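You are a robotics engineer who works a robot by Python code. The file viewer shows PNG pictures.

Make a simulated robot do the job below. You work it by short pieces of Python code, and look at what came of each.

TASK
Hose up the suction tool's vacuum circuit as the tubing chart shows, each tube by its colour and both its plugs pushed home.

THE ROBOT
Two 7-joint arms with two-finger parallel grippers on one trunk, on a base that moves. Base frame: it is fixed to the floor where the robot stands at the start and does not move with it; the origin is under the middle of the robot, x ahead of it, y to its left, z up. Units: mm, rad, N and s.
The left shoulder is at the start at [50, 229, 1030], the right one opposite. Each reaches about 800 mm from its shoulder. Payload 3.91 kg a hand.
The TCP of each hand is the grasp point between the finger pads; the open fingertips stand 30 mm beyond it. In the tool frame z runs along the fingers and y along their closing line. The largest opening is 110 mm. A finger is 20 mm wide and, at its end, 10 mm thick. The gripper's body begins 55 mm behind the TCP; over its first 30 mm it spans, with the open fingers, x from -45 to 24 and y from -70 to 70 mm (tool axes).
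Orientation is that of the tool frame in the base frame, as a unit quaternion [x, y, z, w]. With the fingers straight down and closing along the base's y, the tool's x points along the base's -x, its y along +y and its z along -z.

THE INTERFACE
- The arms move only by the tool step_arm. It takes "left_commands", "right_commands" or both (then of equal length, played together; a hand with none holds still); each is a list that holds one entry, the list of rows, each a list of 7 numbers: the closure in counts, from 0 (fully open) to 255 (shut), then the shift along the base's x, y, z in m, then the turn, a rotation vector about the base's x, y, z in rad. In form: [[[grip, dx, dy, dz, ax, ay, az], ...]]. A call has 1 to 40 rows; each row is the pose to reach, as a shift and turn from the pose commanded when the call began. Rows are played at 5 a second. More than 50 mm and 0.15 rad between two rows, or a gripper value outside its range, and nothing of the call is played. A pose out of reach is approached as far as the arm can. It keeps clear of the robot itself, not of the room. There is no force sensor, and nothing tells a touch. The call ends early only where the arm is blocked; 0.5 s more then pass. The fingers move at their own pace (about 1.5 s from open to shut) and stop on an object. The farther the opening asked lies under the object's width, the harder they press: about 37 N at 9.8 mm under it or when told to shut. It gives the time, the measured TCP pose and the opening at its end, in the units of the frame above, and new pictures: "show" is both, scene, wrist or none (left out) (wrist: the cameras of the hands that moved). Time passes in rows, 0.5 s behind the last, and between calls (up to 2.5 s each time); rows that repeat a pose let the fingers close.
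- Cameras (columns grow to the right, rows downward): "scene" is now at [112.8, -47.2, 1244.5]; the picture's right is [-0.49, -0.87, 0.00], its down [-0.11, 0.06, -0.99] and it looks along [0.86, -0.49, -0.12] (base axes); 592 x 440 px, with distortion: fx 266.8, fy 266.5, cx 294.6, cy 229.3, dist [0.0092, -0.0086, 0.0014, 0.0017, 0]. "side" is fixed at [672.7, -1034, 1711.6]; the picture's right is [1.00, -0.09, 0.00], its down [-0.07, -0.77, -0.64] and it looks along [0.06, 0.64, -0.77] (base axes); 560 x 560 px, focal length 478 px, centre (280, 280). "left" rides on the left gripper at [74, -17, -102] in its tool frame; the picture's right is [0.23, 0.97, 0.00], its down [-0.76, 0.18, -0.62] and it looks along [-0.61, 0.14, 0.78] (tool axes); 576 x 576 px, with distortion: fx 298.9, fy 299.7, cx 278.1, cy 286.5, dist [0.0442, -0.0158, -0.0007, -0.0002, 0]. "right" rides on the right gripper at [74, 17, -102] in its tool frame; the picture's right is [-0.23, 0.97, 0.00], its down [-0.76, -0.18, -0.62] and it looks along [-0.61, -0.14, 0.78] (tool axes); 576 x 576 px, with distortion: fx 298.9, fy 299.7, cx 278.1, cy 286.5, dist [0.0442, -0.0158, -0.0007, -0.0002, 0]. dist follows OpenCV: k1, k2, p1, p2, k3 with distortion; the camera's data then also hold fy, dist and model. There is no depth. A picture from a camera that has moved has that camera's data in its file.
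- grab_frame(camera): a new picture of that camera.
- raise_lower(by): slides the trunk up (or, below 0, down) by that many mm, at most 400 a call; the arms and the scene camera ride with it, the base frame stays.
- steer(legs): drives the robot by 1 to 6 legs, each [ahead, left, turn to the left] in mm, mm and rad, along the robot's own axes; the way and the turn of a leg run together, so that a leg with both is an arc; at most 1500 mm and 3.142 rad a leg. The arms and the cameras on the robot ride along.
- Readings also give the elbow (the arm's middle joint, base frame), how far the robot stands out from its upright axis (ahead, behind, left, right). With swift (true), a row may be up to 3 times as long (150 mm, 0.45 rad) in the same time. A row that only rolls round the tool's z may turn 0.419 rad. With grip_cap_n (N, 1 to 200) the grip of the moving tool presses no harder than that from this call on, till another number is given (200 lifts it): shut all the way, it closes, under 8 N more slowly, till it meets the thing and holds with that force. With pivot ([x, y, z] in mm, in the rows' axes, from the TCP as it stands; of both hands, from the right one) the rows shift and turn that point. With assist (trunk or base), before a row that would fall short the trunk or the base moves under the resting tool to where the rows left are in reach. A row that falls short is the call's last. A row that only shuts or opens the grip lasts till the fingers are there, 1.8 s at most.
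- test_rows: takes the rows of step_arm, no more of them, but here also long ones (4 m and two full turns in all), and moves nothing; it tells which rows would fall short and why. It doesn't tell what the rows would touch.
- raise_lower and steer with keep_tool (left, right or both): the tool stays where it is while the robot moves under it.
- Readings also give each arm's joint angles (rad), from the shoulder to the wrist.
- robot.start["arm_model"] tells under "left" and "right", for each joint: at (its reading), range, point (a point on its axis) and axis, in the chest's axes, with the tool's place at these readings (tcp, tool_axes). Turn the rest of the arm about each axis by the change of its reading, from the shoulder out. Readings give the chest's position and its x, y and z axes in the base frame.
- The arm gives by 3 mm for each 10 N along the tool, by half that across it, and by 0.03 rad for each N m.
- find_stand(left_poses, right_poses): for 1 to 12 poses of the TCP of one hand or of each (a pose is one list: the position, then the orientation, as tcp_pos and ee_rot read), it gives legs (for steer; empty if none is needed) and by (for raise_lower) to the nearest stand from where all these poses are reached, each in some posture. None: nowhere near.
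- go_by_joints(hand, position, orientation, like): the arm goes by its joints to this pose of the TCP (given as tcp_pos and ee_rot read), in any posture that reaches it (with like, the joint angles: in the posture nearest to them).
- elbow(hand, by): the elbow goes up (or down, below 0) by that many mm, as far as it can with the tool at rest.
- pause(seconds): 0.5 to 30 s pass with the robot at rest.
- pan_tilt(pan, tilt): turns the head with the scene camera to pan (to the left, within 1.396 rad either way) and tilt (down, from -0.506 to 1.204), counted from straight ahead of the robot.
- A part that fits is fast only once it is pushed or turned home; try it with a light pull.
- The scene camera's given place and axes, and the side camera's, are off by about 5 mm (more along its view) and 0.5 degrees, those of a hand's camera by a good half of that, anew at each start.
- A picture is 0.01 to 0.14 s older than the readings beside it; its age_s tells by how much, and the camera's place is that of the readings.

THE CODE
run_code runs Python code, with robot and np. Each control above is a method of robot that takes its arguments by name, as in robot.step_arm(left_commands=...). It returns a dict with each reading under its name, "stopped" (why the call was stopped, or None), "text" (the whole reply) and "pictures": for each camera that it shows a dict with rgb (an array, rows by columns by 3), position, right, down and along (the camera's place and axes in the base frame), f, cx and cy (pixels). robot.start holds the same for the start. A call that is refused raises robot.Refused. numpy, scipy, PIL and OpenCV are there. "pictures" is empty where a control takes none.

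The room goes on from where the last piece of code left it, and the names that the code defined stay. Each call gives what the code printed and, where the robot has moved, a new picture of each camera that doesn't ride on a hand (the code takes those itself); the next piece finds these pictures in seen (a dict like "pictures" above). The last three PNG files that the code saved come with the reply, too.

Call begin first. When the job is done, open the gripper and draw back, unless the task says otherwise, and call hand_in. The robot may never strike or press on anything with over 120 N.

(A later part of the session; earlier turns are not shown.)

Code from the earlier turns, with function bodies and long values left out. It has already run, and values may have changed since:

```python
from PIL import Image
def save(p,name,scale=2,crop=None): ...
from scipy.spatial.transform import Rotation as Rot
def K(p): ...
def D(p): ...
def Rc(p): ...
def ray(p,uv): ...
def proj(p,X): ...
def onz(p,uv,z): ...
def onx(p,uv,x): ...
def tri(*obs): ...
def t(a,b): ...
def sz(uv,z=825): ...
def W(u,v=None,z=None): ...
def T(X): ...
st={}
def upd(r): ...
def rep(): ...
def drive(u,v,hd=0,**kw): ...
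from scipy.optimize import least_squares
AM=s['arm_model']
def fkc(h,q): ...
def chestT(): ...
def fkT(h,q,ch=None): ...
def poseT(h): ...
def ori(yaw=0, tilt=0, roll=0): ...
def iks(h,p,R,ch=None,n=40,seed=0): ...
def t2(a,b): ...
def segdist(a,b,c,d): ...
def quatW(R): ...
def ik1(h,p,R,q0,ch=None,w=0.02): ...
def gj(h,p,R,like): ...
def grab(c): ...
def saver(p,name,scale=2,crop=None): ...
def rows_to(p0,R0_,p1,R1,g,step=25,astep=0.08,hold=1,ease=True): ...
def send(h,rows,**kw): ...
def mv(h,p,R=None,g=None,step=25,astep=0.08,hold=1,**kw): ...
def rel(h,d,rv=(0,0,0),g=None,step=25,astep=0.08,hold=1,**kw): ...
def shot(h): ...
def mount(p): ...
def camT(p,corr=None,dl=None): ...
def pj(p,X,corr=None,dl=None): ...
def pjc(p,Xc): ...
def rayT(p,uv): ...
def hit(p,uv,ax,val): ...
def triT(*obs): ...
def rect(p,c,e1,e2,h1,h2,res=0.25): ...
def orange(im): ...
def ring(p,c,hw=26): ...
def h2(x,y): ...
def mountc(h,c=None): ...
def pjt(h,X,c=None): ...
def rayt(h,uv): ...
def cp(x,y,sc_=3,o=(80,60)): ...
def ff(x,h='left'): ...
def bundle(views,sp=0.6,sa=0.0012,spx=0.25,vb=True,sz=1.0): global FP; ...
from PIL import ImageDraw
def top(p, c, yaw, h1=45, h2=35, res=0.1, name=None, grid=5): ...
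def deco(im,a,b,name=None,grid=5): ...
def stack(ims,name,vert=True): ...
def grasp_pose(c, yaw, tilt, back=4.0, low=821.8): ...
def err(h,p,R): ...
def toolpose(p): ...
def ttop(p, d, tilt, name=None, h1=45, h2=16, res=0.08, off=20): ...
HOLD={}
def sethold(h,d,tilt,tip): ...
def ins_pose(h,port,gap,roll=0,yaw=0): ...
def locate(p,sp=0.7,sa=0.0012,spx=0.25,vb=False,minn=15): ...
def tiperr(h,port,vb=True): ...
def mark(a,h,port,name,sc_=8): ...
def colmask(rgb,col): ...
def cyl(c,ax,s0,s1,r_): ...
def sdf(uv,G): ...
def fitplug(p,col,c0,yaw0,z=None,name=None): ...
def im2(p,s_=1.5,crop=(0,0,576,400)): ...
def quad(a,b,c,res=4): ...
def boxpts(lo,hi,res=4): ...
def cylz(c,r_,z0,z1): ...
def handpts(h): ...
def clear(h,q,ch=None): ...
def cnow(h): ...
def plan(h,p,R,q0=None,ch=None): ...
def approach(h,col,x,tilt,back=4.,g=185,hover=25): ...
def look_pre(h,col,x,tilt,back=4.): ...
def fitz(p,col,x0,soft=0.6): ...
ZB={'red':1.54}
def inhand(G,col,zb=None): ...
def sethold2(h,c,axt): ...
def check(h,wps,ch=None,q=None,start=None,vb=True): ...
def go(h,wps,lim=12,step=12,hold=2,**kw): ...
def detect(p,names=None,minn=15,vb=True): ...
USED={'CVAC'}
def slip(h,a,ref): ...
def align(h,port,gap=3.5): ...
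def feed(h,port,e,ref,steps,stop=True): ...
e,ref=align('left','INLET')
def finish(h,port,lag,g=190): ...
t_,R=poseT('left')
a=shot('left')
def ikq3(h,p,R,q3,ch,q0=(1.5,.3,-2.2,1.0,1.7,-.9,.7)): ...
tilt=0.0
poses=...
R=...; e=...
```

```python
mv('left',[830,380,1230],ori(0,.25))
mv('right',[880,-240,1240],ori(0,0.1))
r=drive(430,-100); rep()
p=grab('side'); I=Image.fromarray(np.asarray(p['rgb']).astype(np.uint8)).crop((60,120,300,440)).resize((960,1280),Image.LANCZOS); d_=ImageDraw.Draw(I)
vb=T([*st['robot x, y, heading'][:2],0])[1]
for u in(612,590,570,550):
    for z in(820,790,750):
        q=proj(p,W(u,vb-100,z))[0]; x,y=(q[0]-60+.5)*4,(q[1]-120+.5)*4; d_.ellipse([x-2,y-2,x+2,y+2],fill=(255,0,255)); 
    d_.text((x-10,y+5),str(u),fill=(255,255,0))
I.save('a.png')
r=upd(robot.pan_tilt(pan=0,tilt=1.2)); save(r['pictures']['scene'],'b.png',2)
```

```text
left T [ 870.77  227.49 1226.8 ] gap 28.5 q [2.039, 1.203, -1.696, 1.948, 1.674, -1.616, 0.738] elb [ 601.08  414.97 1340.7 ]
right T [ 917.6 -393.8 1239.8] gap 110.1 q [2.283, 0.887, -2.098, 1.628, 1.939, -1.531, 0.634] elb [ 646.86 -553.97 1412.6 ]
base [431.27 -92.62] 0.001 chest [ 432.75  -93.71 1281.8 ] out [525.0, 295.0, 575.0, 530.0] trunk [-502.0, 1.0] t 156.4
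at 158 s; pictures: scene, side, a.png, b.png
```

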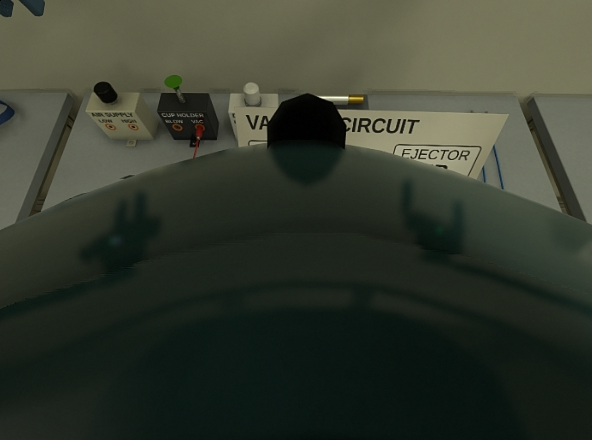

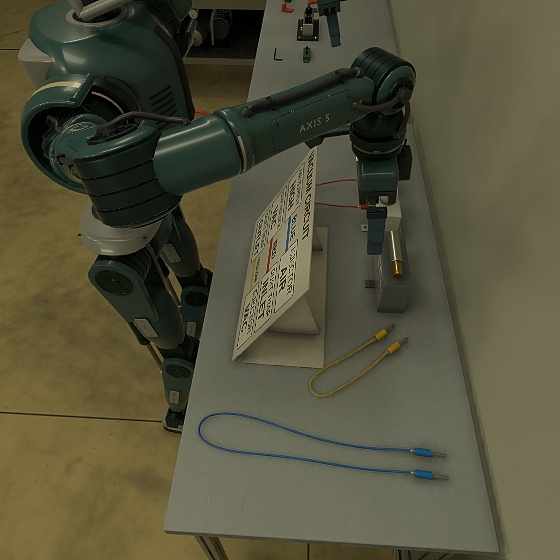

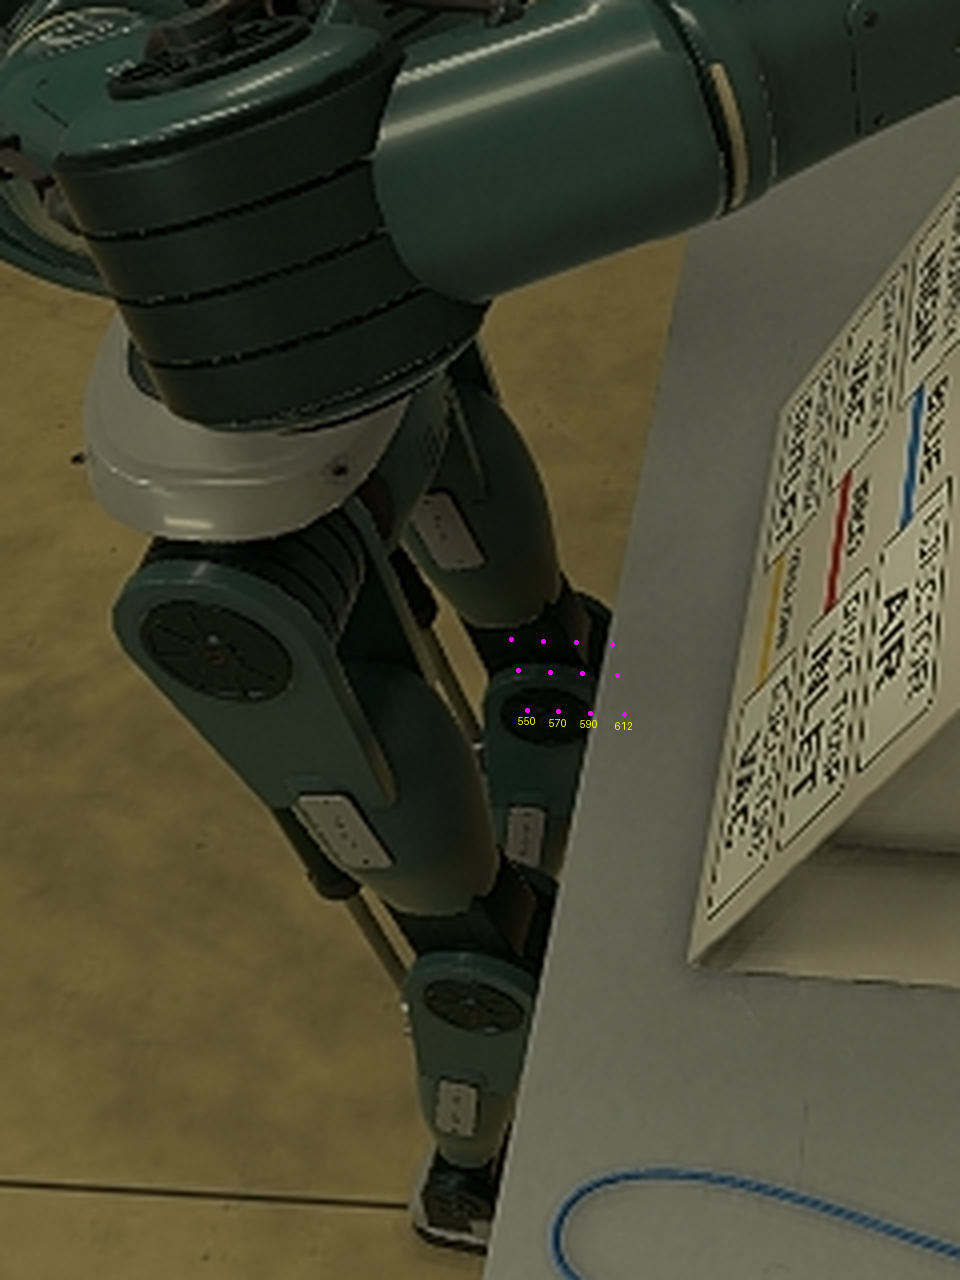

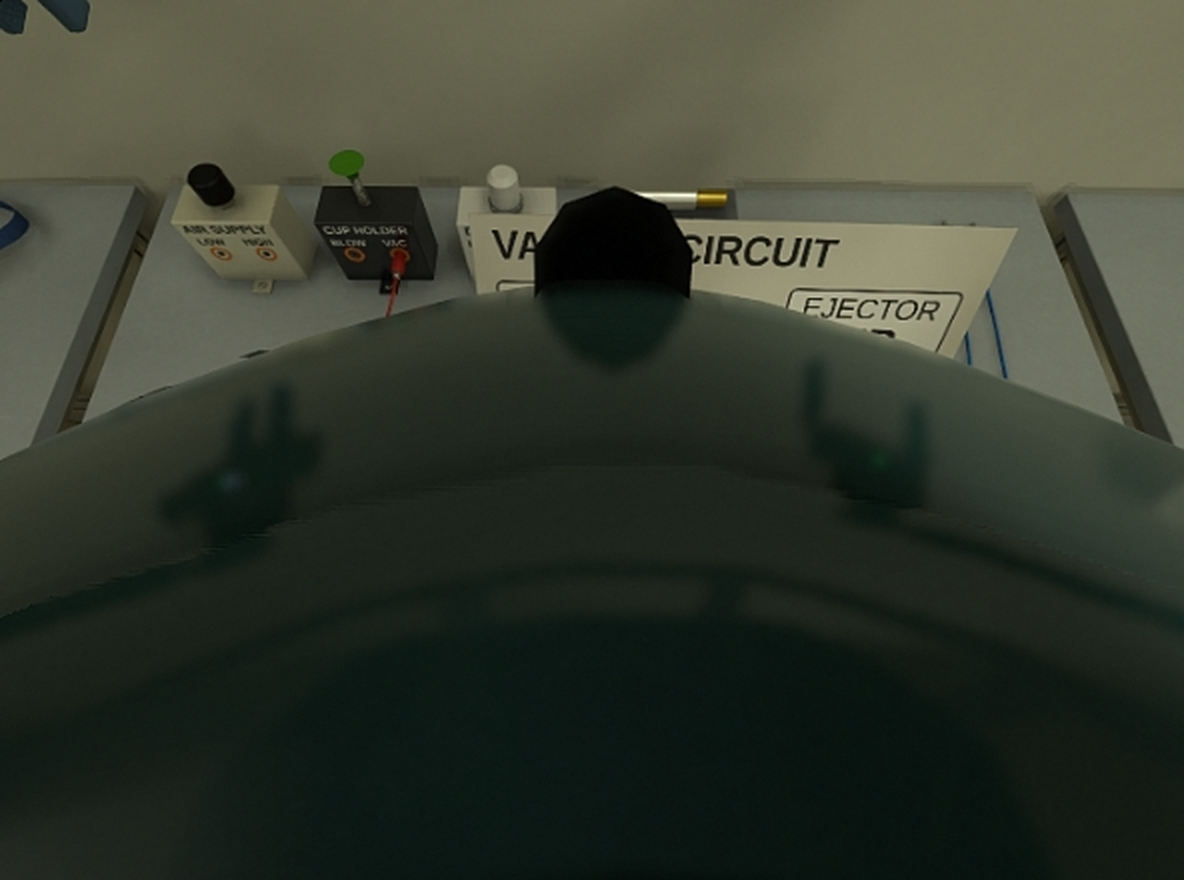

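```python
upd(robot.pan_tilt(pan=-0.2,tilt=0.7))
r=drive(487,-100); rep()
ch=chestT()
for tilt in(0,-0.08):
    sethold('right',24.4,tilt,47)
    poses={'Y1':grasp_pose([994.8,-341],.72,tilt)[:2],'Y2':grasp_pose([1020.5,-372],.70,tilt)[:2],'AIRpre':ins_pose('right','AIR',7),'EVACpre':ins_pose('right','EVAC',7),'EVACin':ins_pose('right','EVAC',-30)}
    for n,(p,R) in poses.items():
        out=[]
        for q3 in(-1.8,-2.1,-2.4):
            q,e=ikq3('right',p,R,q3,ch); c=clear('right',q,ch); out.append(c['fore'])
        print(tilt,n,'fore',out,c,'q',q,e)
mv('right',[1000,-350,1130],ori(0.7,-0.05),g=185); rep()
r=upd(robot.elbow(hand='right',by=80)); rep(); print(cnow('right'))
```

```text
STOPPED: stopped in leg 1: the robot was blocked (the scanner: something stands in the base's way); the commanded pose is now the measured one
left T [ 900.61  223.35 1227.6 ] gap 28.5 q [2.04, 1.204, -1.695, 1.948, 1.674, -1.616, 0.738] elb [ 630.67  411.8  1338.9 ]
right T [ 947.62 -397.11 1239.9 ] gap 110.1 q [2.283, 0.887, -2.098, 1.628, 1.939, -1.531, 0.634] elb [ 675.99 -558.83 1411.7 ]
base [462.95 -98.92] -0.003 chest [ 463.9   -99.89 1281.9 ] out [525.0, 295.0, 575.0, 530.0] trunk [-502.0, 1.0] t 162.2
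0 Y1 fore [0, 21, 38] {'fore': 38, 'cam': 82, 'body': 95, 'unit': 18} q [ 1.51  0.43 -2.4   1.14  1.95 -0.78 -0.15] 0.0
0 Y2 fore [7, 25, 41] {'fore': 41, 'cam': 118, 'body': 114, 'unit': 36} q [ 1.47  0.41 -2.4   0.96  2.09 -0.83 -0.32] 0.0
0 AIRpre fore [13, 31, 42] {'fore': 42, 'cam': 37, 'body': 68, 'unit': 31} q [ 1.66  0.34 -2.4   1.48  1.78 -0.79  1.02] 0.0
0 EVACpre fore [16, 34, 41] {'fore': 41, 'cam': 34, 'body': 66, 'unit': 31} q [ 1.64  0.03 -2.4   1.31  1.93 -0.81  1.1 ] 0.0
0 EVACin fore [26, 48, 60] {'fore': 60, 'cam': 67, 'body': 99, 'unit': 8} q [ 1.59 -0.01 -2.4   1.11  2.04 -0.86  0.93] 0.0
-0.08 Y1 fore [3, 25, 42] {'fore': 42, 'cam': 89, 'body': 102, 'unit': 13} q [ 1.49  0.37 -2.4   1.06  1.99 -0.88 -0.17] 0.0
-0.08 Y2 fore [7, 27, 43] {'fore': 43, 'cam': 123, 'body': 120, 'unit': 31} q [ 1.44  0.36 -2.4   0.86  2.1  -0.93 -0.34] 0.0
-0.08 AIRpre fore [19, 39, 52] {'fore': 52, 'cam': 43, 'body': 81, 'unit': 23} q [ 1.65  0.31 -2.4   1.4   1.93 -0.85  0.88] 0.0
-0.08 EVACpre fore [20, 41, 51] {'fore': 51, 'cam': 40, 'body': 73, 'unit': 23} q [ 1.62  0.01 -2.4   1.22  2.07 -0.87  0.97] 0.0
-0.08 EVACin fore [28, 51, 64] {'fore': 64, 'cam': 72, 'body': 107, 'unit': 4} q [ 1.56 -0.04 -2.4   1.    2.17 -0.95  0.81] 0.0
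left T [ 900.54  223.13 1227.7 ] gap 28.5 q [2.04, 1.203, -1.695, 1.948, 1.674, -1.616, 0.738] elb [ 630.67  411.8  1338.9 ]
right T [1002.55 -349.18 1131.7 ] gap 29.8 q [1.939, 0.639, -2.054, 1.361, 1.915, -1.442, -0.082] elb [ 753.43 -499.06 1364.4 ]
base [462.95 -98.92] -0.003 chest [ 463.73 -100.11 1281.9 ] out [599.0, 295.0, 575.0, 473.0] trunk [-502.0, 1.0] t 164.5
STOPPED: stopped (left hand): the arm was blocked; the commanded pose is now the measured one
left T [ 901.19  223.53 1227.8 ] gap 28.5 q [2.039, 1.204, -1.695, 1.948, 1.674, -1.614, 0.738] elb [ 631.5   413.04 1339.3 ]
right T [1002.69 -349.46 1131.1 ] gap 29.8 q [1.963, 0.63, -2.094, 1.363, 1.941, -1.421, -0.087] elb [ 758.74 -496.04 1373.4 ]
base [463.06 -99.  ] -0.003 chest [ 462.89  -99.23 1281.4 ] out [598.0, 295.0, 575.0, 472.0] trunk [-503.0, 0.0] t 165.3
{'fore': 215, 'cam': 159, 'body': 141, 'unit': 96}
at 165 s; pictures: scene, side
```

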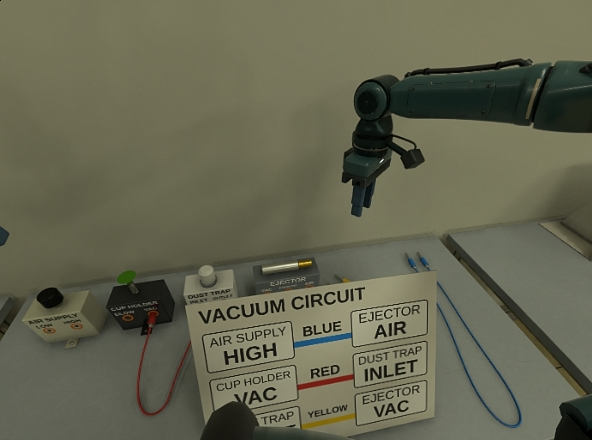

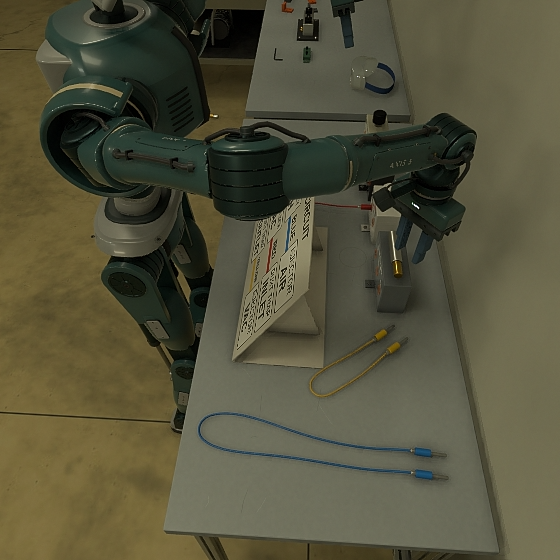

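```python
print(r['text'][:600])
p=grab('side'); save(p,'a.png',4,(60,120,300,440))
r=drive(447,-100); rep()
```

```text
clock: 165.3
left_tcp_pos: [924.3, 88.2, 1227.8]
left_ee_rot: [0.076, 0.989, -0.01, 0.124]
left_finger_gap: 28.5
left_joint angles: [2.039, 1.204, -1.695, 1.948, 1.674, -1.614, 0.738]
left_elbow: [685.5, 315.4, 1339.3]
right_tcp_pos: [940.2, -493.5, 1131.1]
right_ee_rot: [-0.27, 0.963, -0.006, -0.023]
right_finger_gap: 29.8
right_joint angles: [1.963, 0.63, -2.094, 1.363, 1.941, -1.421, -0.087]
right_elbow: [677.3, -602.5, 1373.4]
right hand out of reach, approached as far as the arm can: row 1
trunk travel left (down, up): [-503.0, 0.0]
robot x, y, heading: [443.4, -166.2, -0.151]
stands out:
left T [ 882.77  223.01 1227.  ] gap 28.5 q [2.039, 1.204, -1.696, 1.948, 1.674, -1.614, 0.738] elb [ 611.83  412.03 1340.9 ]
right T [ 984.94 -347.05 1131.7 ] gap 29.8 q [1.963, 0.63, -2.094, 1.363, 1.941, -1.421, -0.087] elb [ 743.05 -495.24 1370.7 ]
base [446.99 -97.65] 0.0 chest [ 445.28 -100.44 1282.1 ] out [598.0, 295.0, 575.0, 471.0] trunk [-502.0, 1.0] t 166.4
at 166 s; pictures: scene, side, a.png
```

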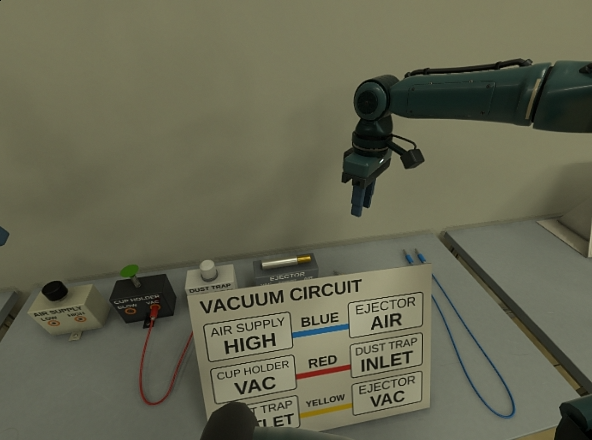

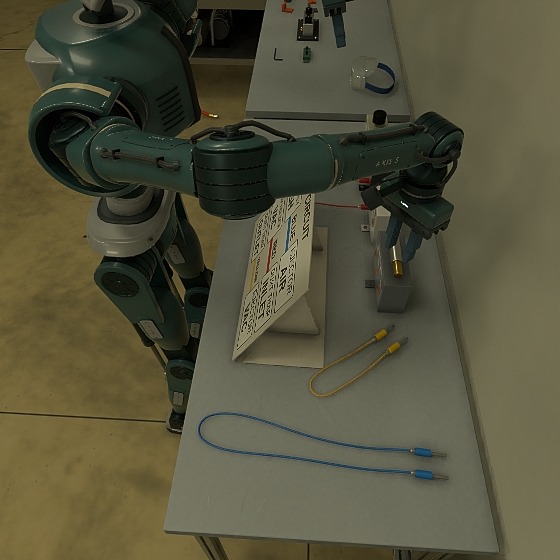

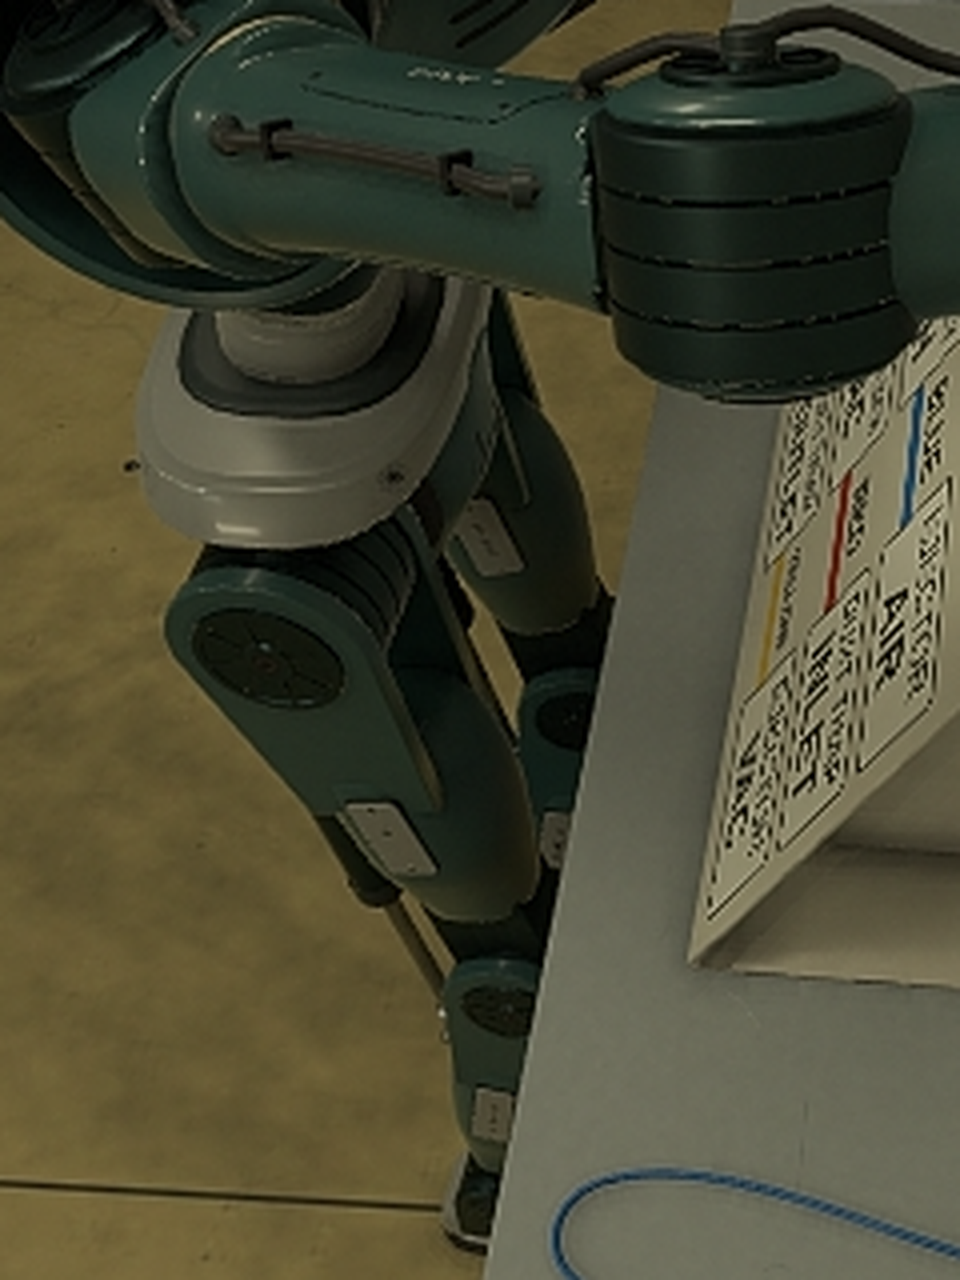

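```python
r=upd(robot.elbow(hand='right',by=50)); rep(); print([l for l in r['text'].split('\n') if 'reach' in l or 'elbow' in l])
```

```text
left T [ 884.36  223.85 1226.8 ] gap 28.5 q [2.039, 1.204, -1.696, 1.948, 1.674, -1.614, 0.738] elb [ 611.83  412.03 1340.9 ]
right T [ 986.14 -347.58 1131.4 ] gap 29.8 q [2.138, 0.506, -2.435, 1.363, 2.204, -1.244, -0.185] elb [ 740.45 -465.6  1418.8 ]
base [446.76 -97.49] 0.0 chest [ 446.14 -100.11 1283.2 ] out [599.0, 295.0, 575.0, 441.0] trunk [-502.0, 1.0] t 167.5
['left_elbow: [665.9, 317.3, 1340.9]', 'right_elbow: [663.7, -569.7, 1418.8]']
at 167 s; pictures: scene, side
```

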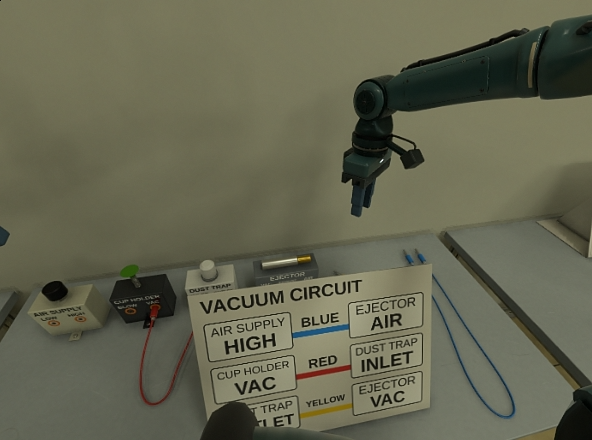

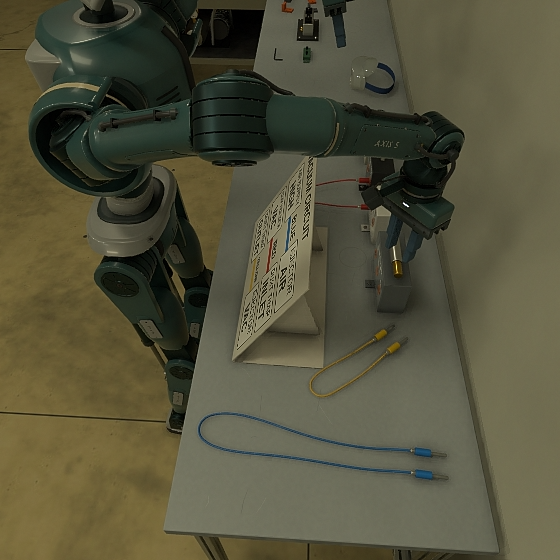

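```python
go('right',[([985,-350,1010],ori(0.71,-0.03))],step=15,hold=3)
a=shot('right'); locate(a,vb=True); 
y1=fitplug(a,'yellow',[994.8,-341],.72); y2=fitplug(a,'yellow',[1020.5,-372],.70); print(y1,y2)
go('right',[([985,-350,930],ori(0.71,-0.03))],step=15,hold=3)
b=shot('right'); locate(b,vb=True); 
y1=fitplug(b,'yellow',y1[:2],y1[2],name='b.png'); y2=fitplug(b,'yellow',y2[:2],y2[2]); print(y1,y2, fitz(b,'yellow',y1),fitz(b,'yellow',y2))
save(b,'a.png',2); rep()
```

```text
path {'fore': 138, 'cam': 64, 'body': 88, 'unit': 83} 0
STOPPED: stopped in row 4 (right hand): the arm was blocked; the commanded pose is now the measured one
no rings
[ 996.42 -339.35    0.71] [1022.   -370.21    0.69]
path {'fore': 80, 'cam': 55, 'body': 89, 'unit': 53} 0
now {'fore': 68, 'cam': 68, 'body': 103, 'unit': 52} [1.585, 0.579, -2.128, 1.264, 1.765, -1.082, -0.079]
rings ['AIR'] dl [0.81 0.52 0.85] [ 0.53 -0.49 -0.17] res 0.09710205280509854
[ 997.03 -338.05    0.71] [1017.39 -373.18    0.7 ] [ 996.17 -338.57    0.71  829.55] [1021.53 -372.54    0.71  819.37]
left T [ 883.06  223.76 1215.3 ] gap 28.5 q [2.032, 1.206, -1.698, 1.951, 1.669, -1.607, 0.74] elb [ 611.01  411.4  1330.1 ]
right T [ 985.9  -348.73  932.9 ] gap 29.8 q [1.585, 0.579, -2.128, 1.264, 1.765, -1.082, -0.079] elb [ 765.86 -484.77 1266.4 ]
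base [446.89 -97.67] 0.0 chest [ 446.31  -98.56 1274.1 ] out [595.0, 295.0, 576.0, 458.0] trunk [-495.0, 8.0] t 172.4
at 172 s; pictures: scene, side, b.png, a.png
```

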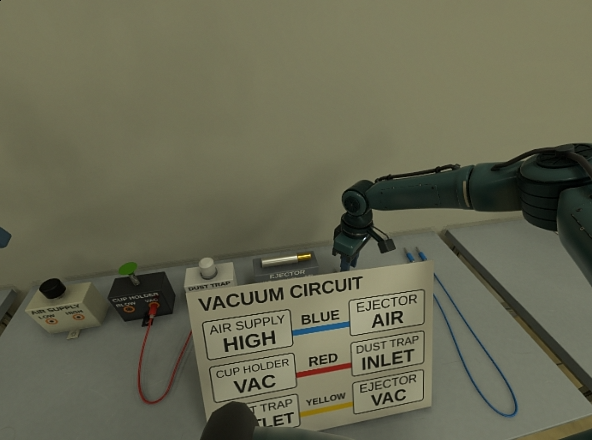

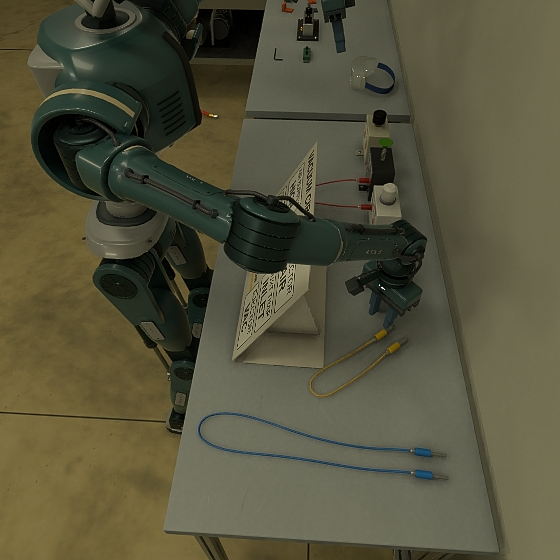

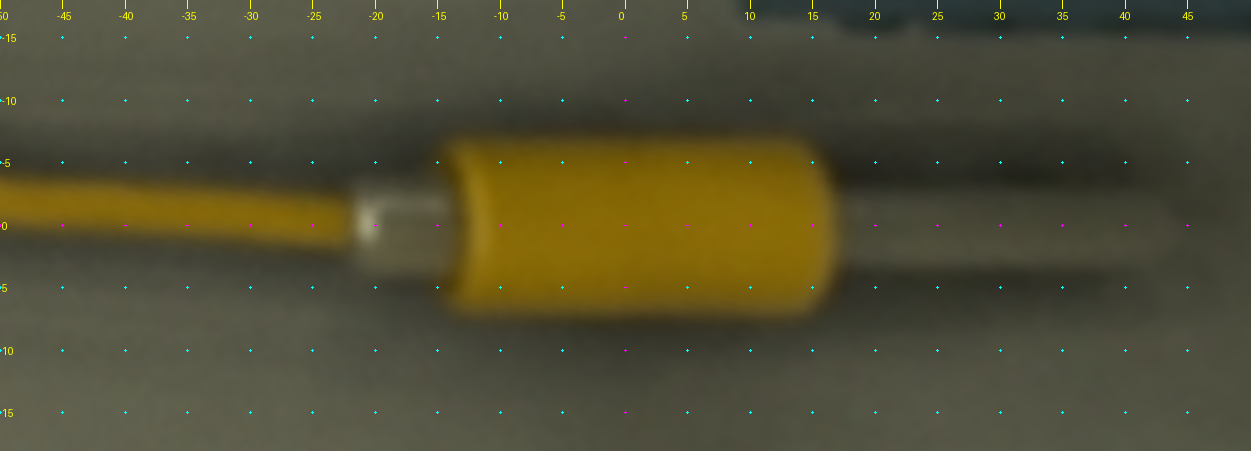

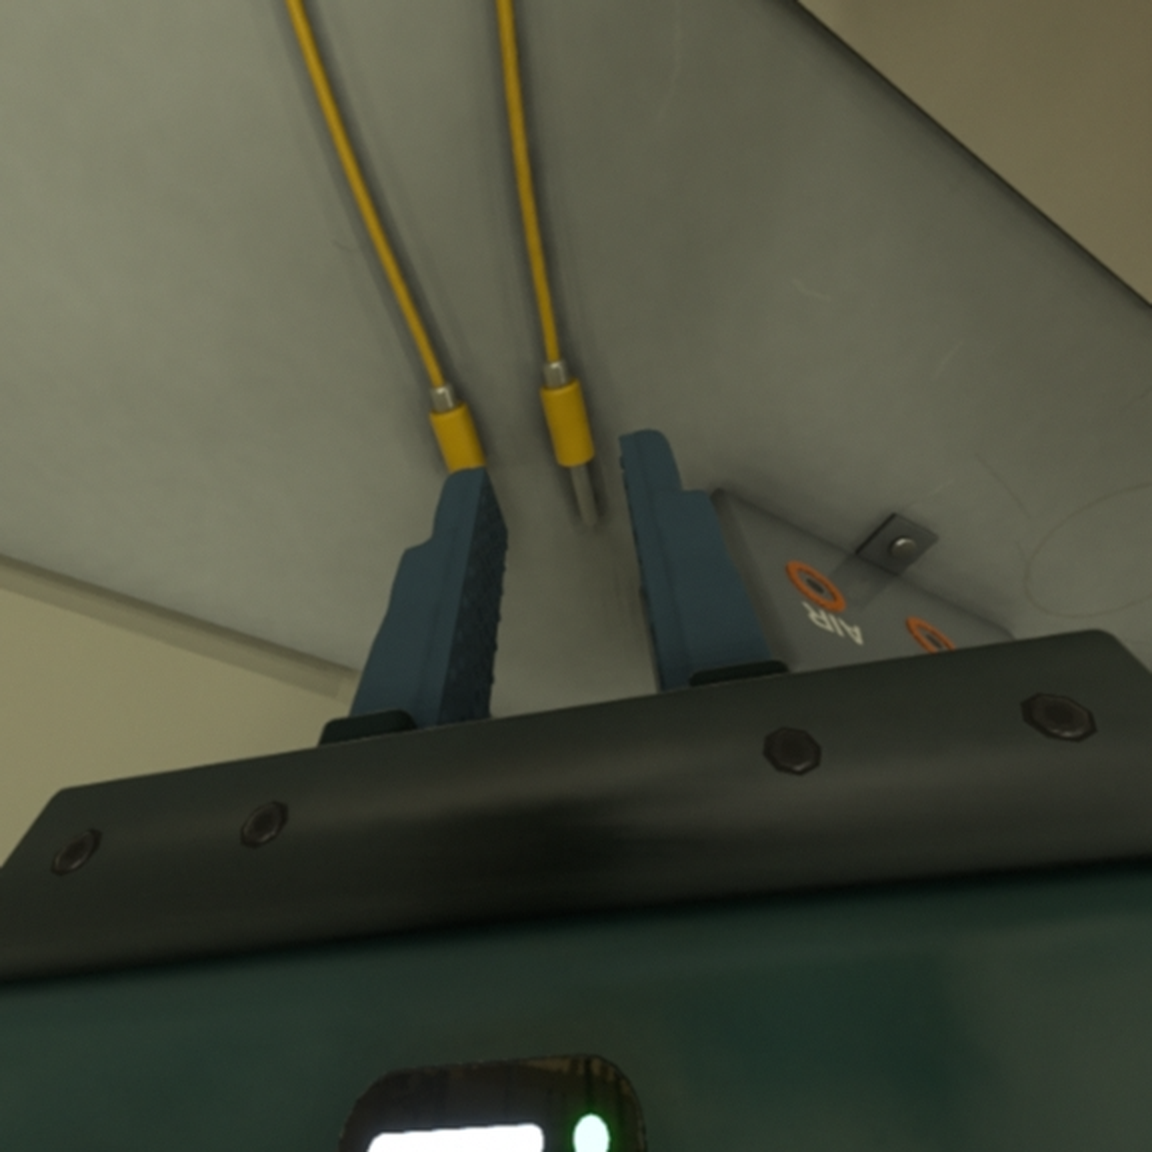

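```python
for vb in(-60,-100,-160,-220,-280):
    ch=(np.array([446,vb,1275.]),np.eye(3)); print('base v',vb)
    for tilt in(0,-0.08):
        sethold('right',24.4,tilt,47)
        poses={'Y1':grasp_pose([997,-338],.71,tilt)[:2],'Y2':grasp_pose([1022,-370],.70,tilt)[:2],'AIRpre':ins_pose('right','AIR',7),'EVACpre':ins_pose('right','EVAC',7),'EVACin':ins_pose('right','EVAC',-30)}
        o_=[]
        for n,(p,R) in poses.items():
            q,e=ikq3('right',p,R,-2.05,ch); o_.append('%s %d (%.2f)'%(n,clear('right',q,ch)['fore'],q[3]))
        print('  ',tilt,o_)
```

```text
base v -60
   0 ['Y1 9 (1.02)', 'Y2 11 (0.79)', 'AIRpre 22 (1.44)', 'EVACpre 26 (1.32)', 'EVACin 39 (1.11)']
   -0.08 ['Y1 12 (0.93)', 'Y2 11 (0.67)', 'AIRpre 29 (1.35)', 'EVACpre 32 (1.23)', 'EVACin 42 (1.00)']
base v -100
   0 ['Y1 11 (1.04)', 'Y2 14 (0.83)', 'AIRpre 25 (1.41)', 'EVACpre 26 (1.24)', 'EVACin 38 (1.02)']
   -0.08 ['Y1 14 (0.94)', 'Y2 14 (0.72)', 'AIRpre 32 (1.32)', 'EVACpre 32 (1.14)', 'EVACin 39 (0.90)']
base v -160
   0 ['Y1 14 (1.02)', 'Y2 18 (0.85)', 'AIRpre 28 (1.34)', 'EVACpre 24 (1.07)', 'EVACin 32 (0.82)']
   -0.08 ['Y1 16 (0.92)', 'Y2 16 (0.72)', 'AIRpre 34 (1.25)', 'EVACpre 29 (0.96)', 'EVACin 29 (0.66)']
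base v -220
   0 ['Y1 16 (0.95)', 'Y2 23 (0.80)', 'AIRpre 28 (1.22)', 'EVACpre 17 (0.82)', 'EVACin 14 (0.43)']
   -0.08 ['Y1 15 (0.83)', 'Y2 16 (0.65)', 'AIRpre 34 (1.12)', 'EVACpre 18 (0.67)', 'EVACin 9 (0.28)']
base v -280
   0 ['Y1 15 (0.82)', 'Y2 24 (0.68)', 'AIRpre 26 (1.04)', 'EVACpre -3 (0.53)', 'EVACin 0 (0.44)']
   -0.08 ['Y1 9 (0.67)', 'Y2 9 (0.47)', 'AIRpre 30 (0.92)', 'EVACpre -1 (0.48)', 'EVACin 2 (0.40)']
at 172 s; pictures: none, as the robot has not moved
```

```python
def brief(r): print([l for l in r['text'].split('\n') if 'reach' in l or 'stopped' in l])
def stat(h): print(poseT(h)[0],'q',st[h+'_joint angles'],'chest z',st['chest position'][2],cnow(h))
r=upd(robot.elbow(hand='right',by=25)); brief(r); stat('right')
pg,Rg,d=grasp_pose(y1[:2],y1[2],-0.03,back=3)
r=mv('right',pg+[0,0,50],Rg,step=8,hold=2); brief(r); stat('right')
r=mv('right',pg+[0,0,25],Rg,step=8,hold=2); brief(r); stat('right')
```

```text
[]
[ 985.8  -348.75  933.  ] q [1.7, 0.515, -2.339, 1.272, 1.941, -0.977, -0.113] chest z 1269.8 {'fore': 79, 'cam': 68, 'body': 104, 'unit': 53}
[]
[ 996.2  -339.81  899.4 ] q [1.522, 0.506, -2.14, 1.147, 1.794, -1.045, -0.117] chest z 1267.1 {'fore': 49, 'cam': 93, 'body': 116, 'unit': 34}
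[]
[ 993.67 -338.47  877.  ] q [1.473, 0.473, -2.159, 1.091, 1.799, -1.007, -0.131] chest z 1271.5 {'fore': 37, 'cam': 93, 'body': 109, 'unit': 23}
at 176 s; pictures: scene, side
```

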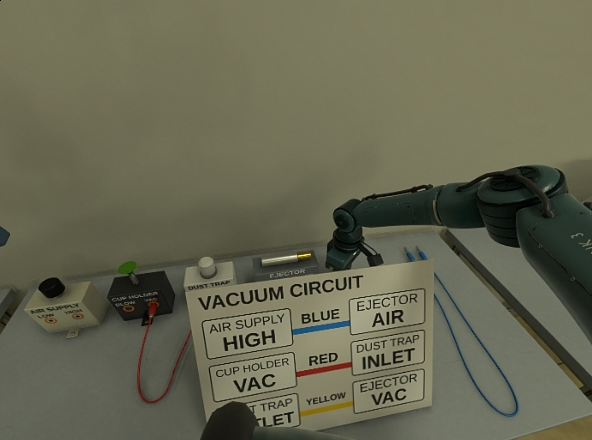

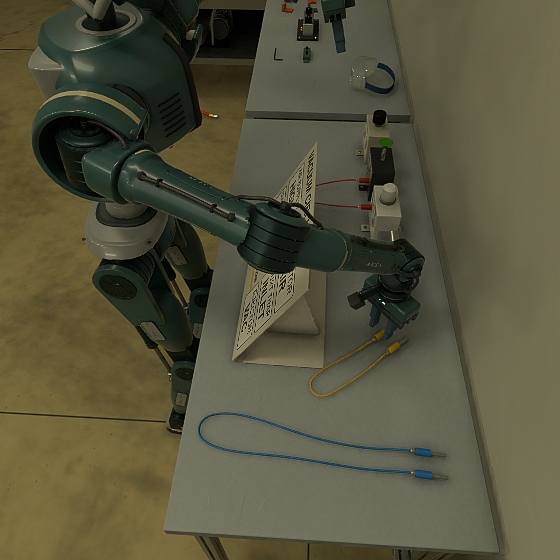

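```python
a=shot('right'); locate(a,vb=True); x=fitplug(a,'yellow',y1[:2],y1[2]); print(x,fitz(a,'yellow',x)); hov=a
pg,Rg,d=grasp_pose(x[:2],x[2],-0.03,back=3); t_,R=toolpose(a); t1,R1=poseT('right'); dz=pg[2]-(0.6*t_[2]+0.4*t1[2]); rv=Rot.from_matrix(Rg@R.T).as_rotvec(); print(pg-t_,pg-t1,rv*1000)
r=rel('right',[pg[0]-t_[0],pg[1]-t_[1],dz+0.3],rv,step=6,hold=3); brief(r); stat('right')
G=look_pre('right','yellow',x,-0.03,3); print(fitz(G['a'],'yellow',G['x']))
ttop(G['a'],G['d'],-0.03,'a.png'); save(G['a'],'b.png',2)
```

```text
no rings
[ 995.53 -339.52    0.71] [ 995.35 -339.62    0.71  827.78]
[  0.94  -0.47 -25.67] [  0.14  -2.52 -24.93] [ 6.21 -1.15 -0.02]
[]
[ 994.85 -339.61  853.8 ] q [1.407, 0.449, -2.143, 1.023, 1.796, -0.976, -0.162] chest z 1271.5 {'fore': 19, 'cam': 85, 'body': 102, 'unit': 13}
no rings
in tool: centre [-3.53 -1.35 26.06] axis [-999.59   -6.25  -27.8 ] | to go [ 1.27 -0.64 -1.48] reading z err 1.73 rings 0
[ 996.33 -339.05    0.7   826.45]
at 178 s; pictures: scene, side, a.png, b.png
```

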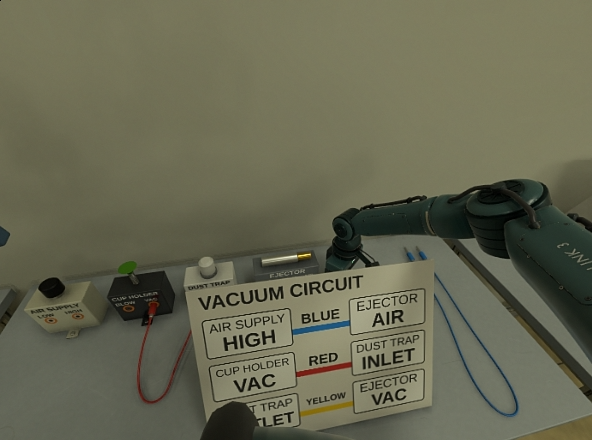

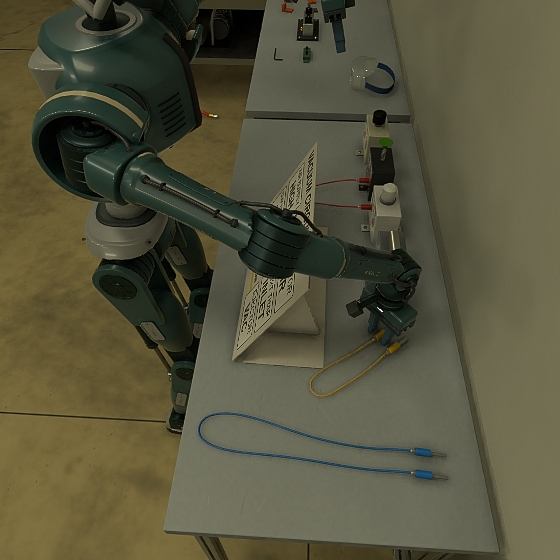

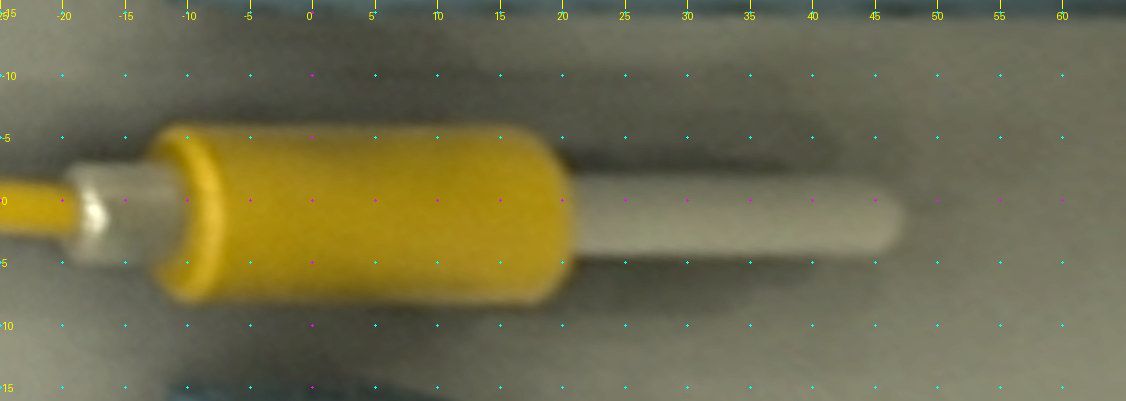

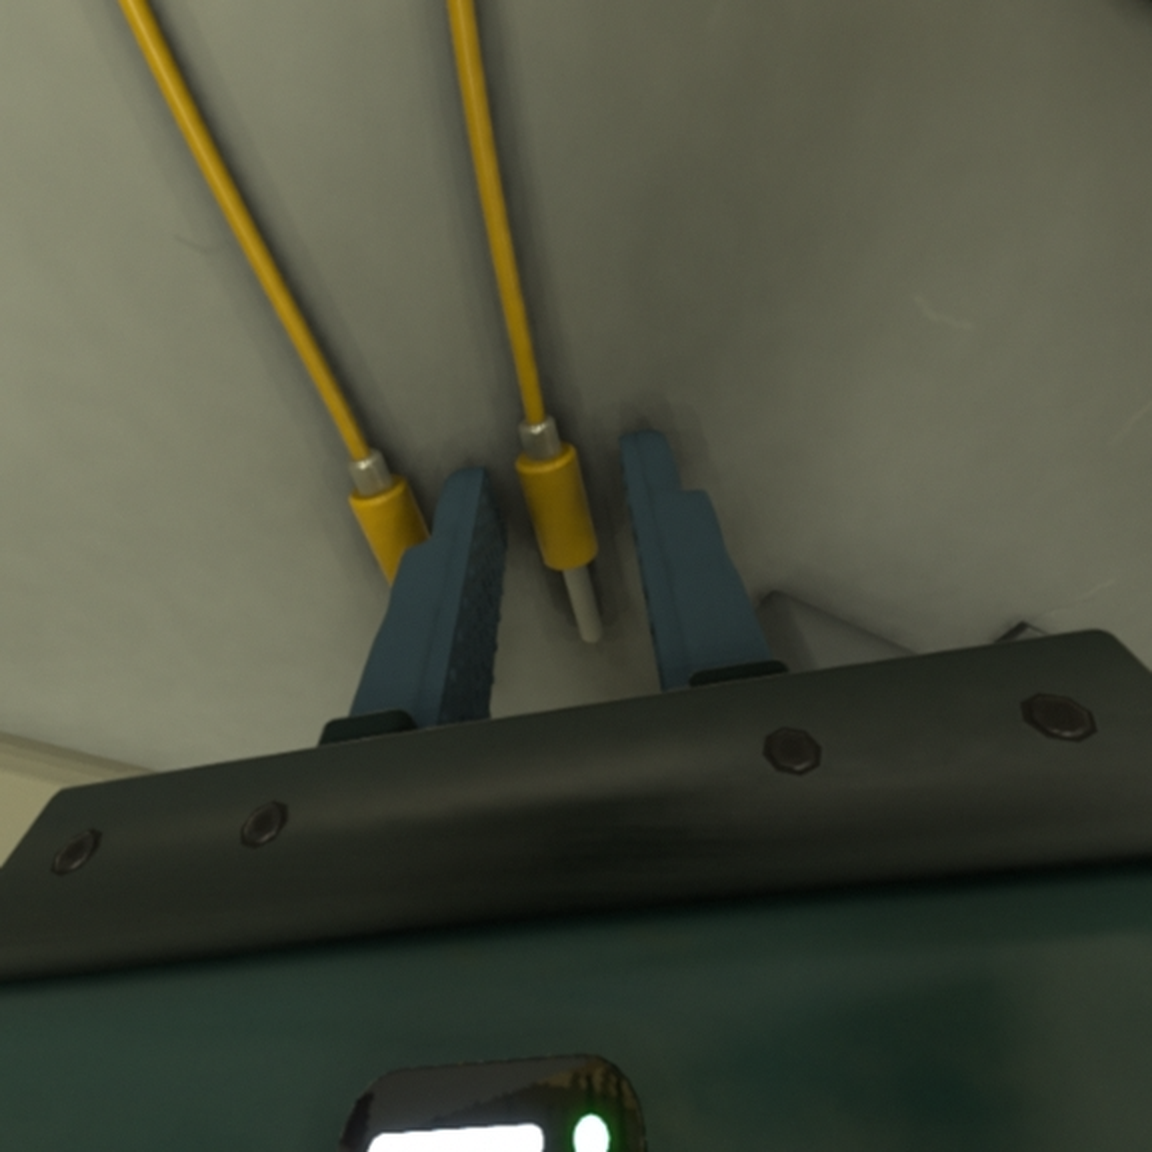

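```python
G0=G
r=rel('right',[0.8,-0.8,-1.4],hold=3); stat('right')
G=look_pre('right','yellow',x,-0.03,3); print(fitz(G['a'],'yellow',G['x']))
for g_ in (G0,G): print(inhand(g_,'yellow',0.0)[0], g_['c'])
```

```text
[ 995.2  -341.28  851.4 ] q [1.401, 0.447, -2.14, 1.012, 1.798, -0.976, -0.169] chest z 1271.5 {'fore': 18, 'cam': 86, 'body': 102, 'unit': 14}
no rings
in tool: centre [-2.94  0.12 23.52] axis [-999.59   -3.95  -28.44] | to go [-0.11  0.13  1.08] reading z err -0.67 rings 0
[ 997.35 -338.6     0.71  825.8 ]
[-4.18 -1.48 26.99] [-3.53 -1.35 26.06]
[-4.03 -0.08 25.09] [-2.94  0.12 23.52]
at 179 s; pictures: scene, side
```

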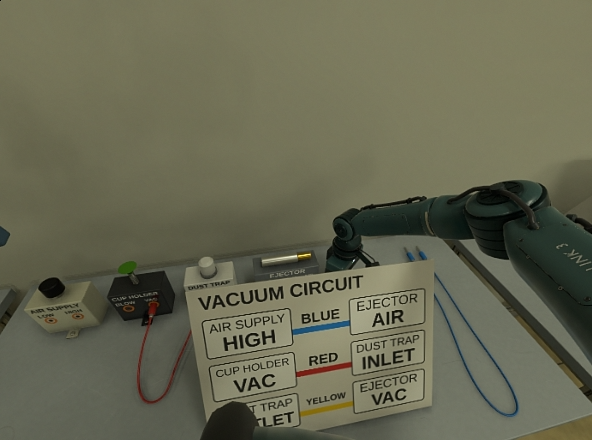

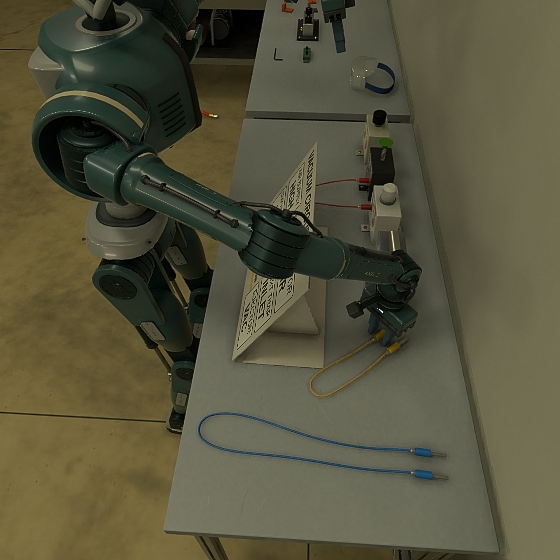

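```python
ZB['yellow']=1.0
def close_lift(h,G,col,dz=48):
    sethold2(h,*inhand(G,col)); H=HOLD[h]
    rel(h,[0,0,0],g=255,hold=3); print(st[h+'_finger_gap'])
    a=shot(h); i1=ttop(a,H['d'],H['tilt'])
    r=rel(h,[0,0,dz],step=8,hold=2); brief(r); print(st[h+'_finger_gap']); stat(h)
    b=shot(h); i2=ttop(b,H['d'],H['tilt']); stack([ttop(G['a'],H['d'],H['tilt']),i1,i2],'a.png'); return b
b=close_lift('right',G,'yellow',55)
tl=HOLD['right']['tilt']
p,R=ins_pose('right','EVAC',9)
wp=[([965,-325,908],ori(0.55,tl)),([940,-290,905],ori(0.3,tl)),([938,-180,903],ori(0.2,tl)),(p,R)]
print(check('right',wp))
```

```text
hold d 24.21 tilt -0.0284 tip 46.45 y 0.05
12.2
[]
12.2
[ 996.29 -341.12  908.  ] q [1.541, 0.513, -2.149, 1.159, 1.805, -1.049, -0.12] chest z 1270.3 {'fore': 56, 'cam': 89, 'body': 119, 'unit': 40}
 to [ 965. -325.  908.] {'fore': 49, 'cam': 58, 'body': 93, 'unit': 38} q [ 1.58  0.55 -2.19  1.34  1.75 -1.01  0.18] e 0.0
 to [ 940. -290.  905.] {'fore': 39, 'cam': 35, 'body': 69, 'unit': 38} q [ 1.61  0.51 -2.22  1.45  1.72 -0.97  0.58] e 0.0
 to [ 938. -180.  903.] {'fore': 38, 'cam': 32, 'body': 65, 'unit': 31} q [ 1.56  0.24 -2.17  1.34  1.75 -1.    0.84] e 0.0
 to [ 939.28 -136.1   894.77] {'fore': 33, 'cam': 33, 'body': 66, 'unit': 29} q [ 1.52  0.12 -2.16  1.23  1.77 -1.01  1.05] e 0.0
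({'fore': 33, 'cam': 32, 'body': 65, 'unit': 29}, 0)
at 182 s; pictures: scene, side, a.png
```

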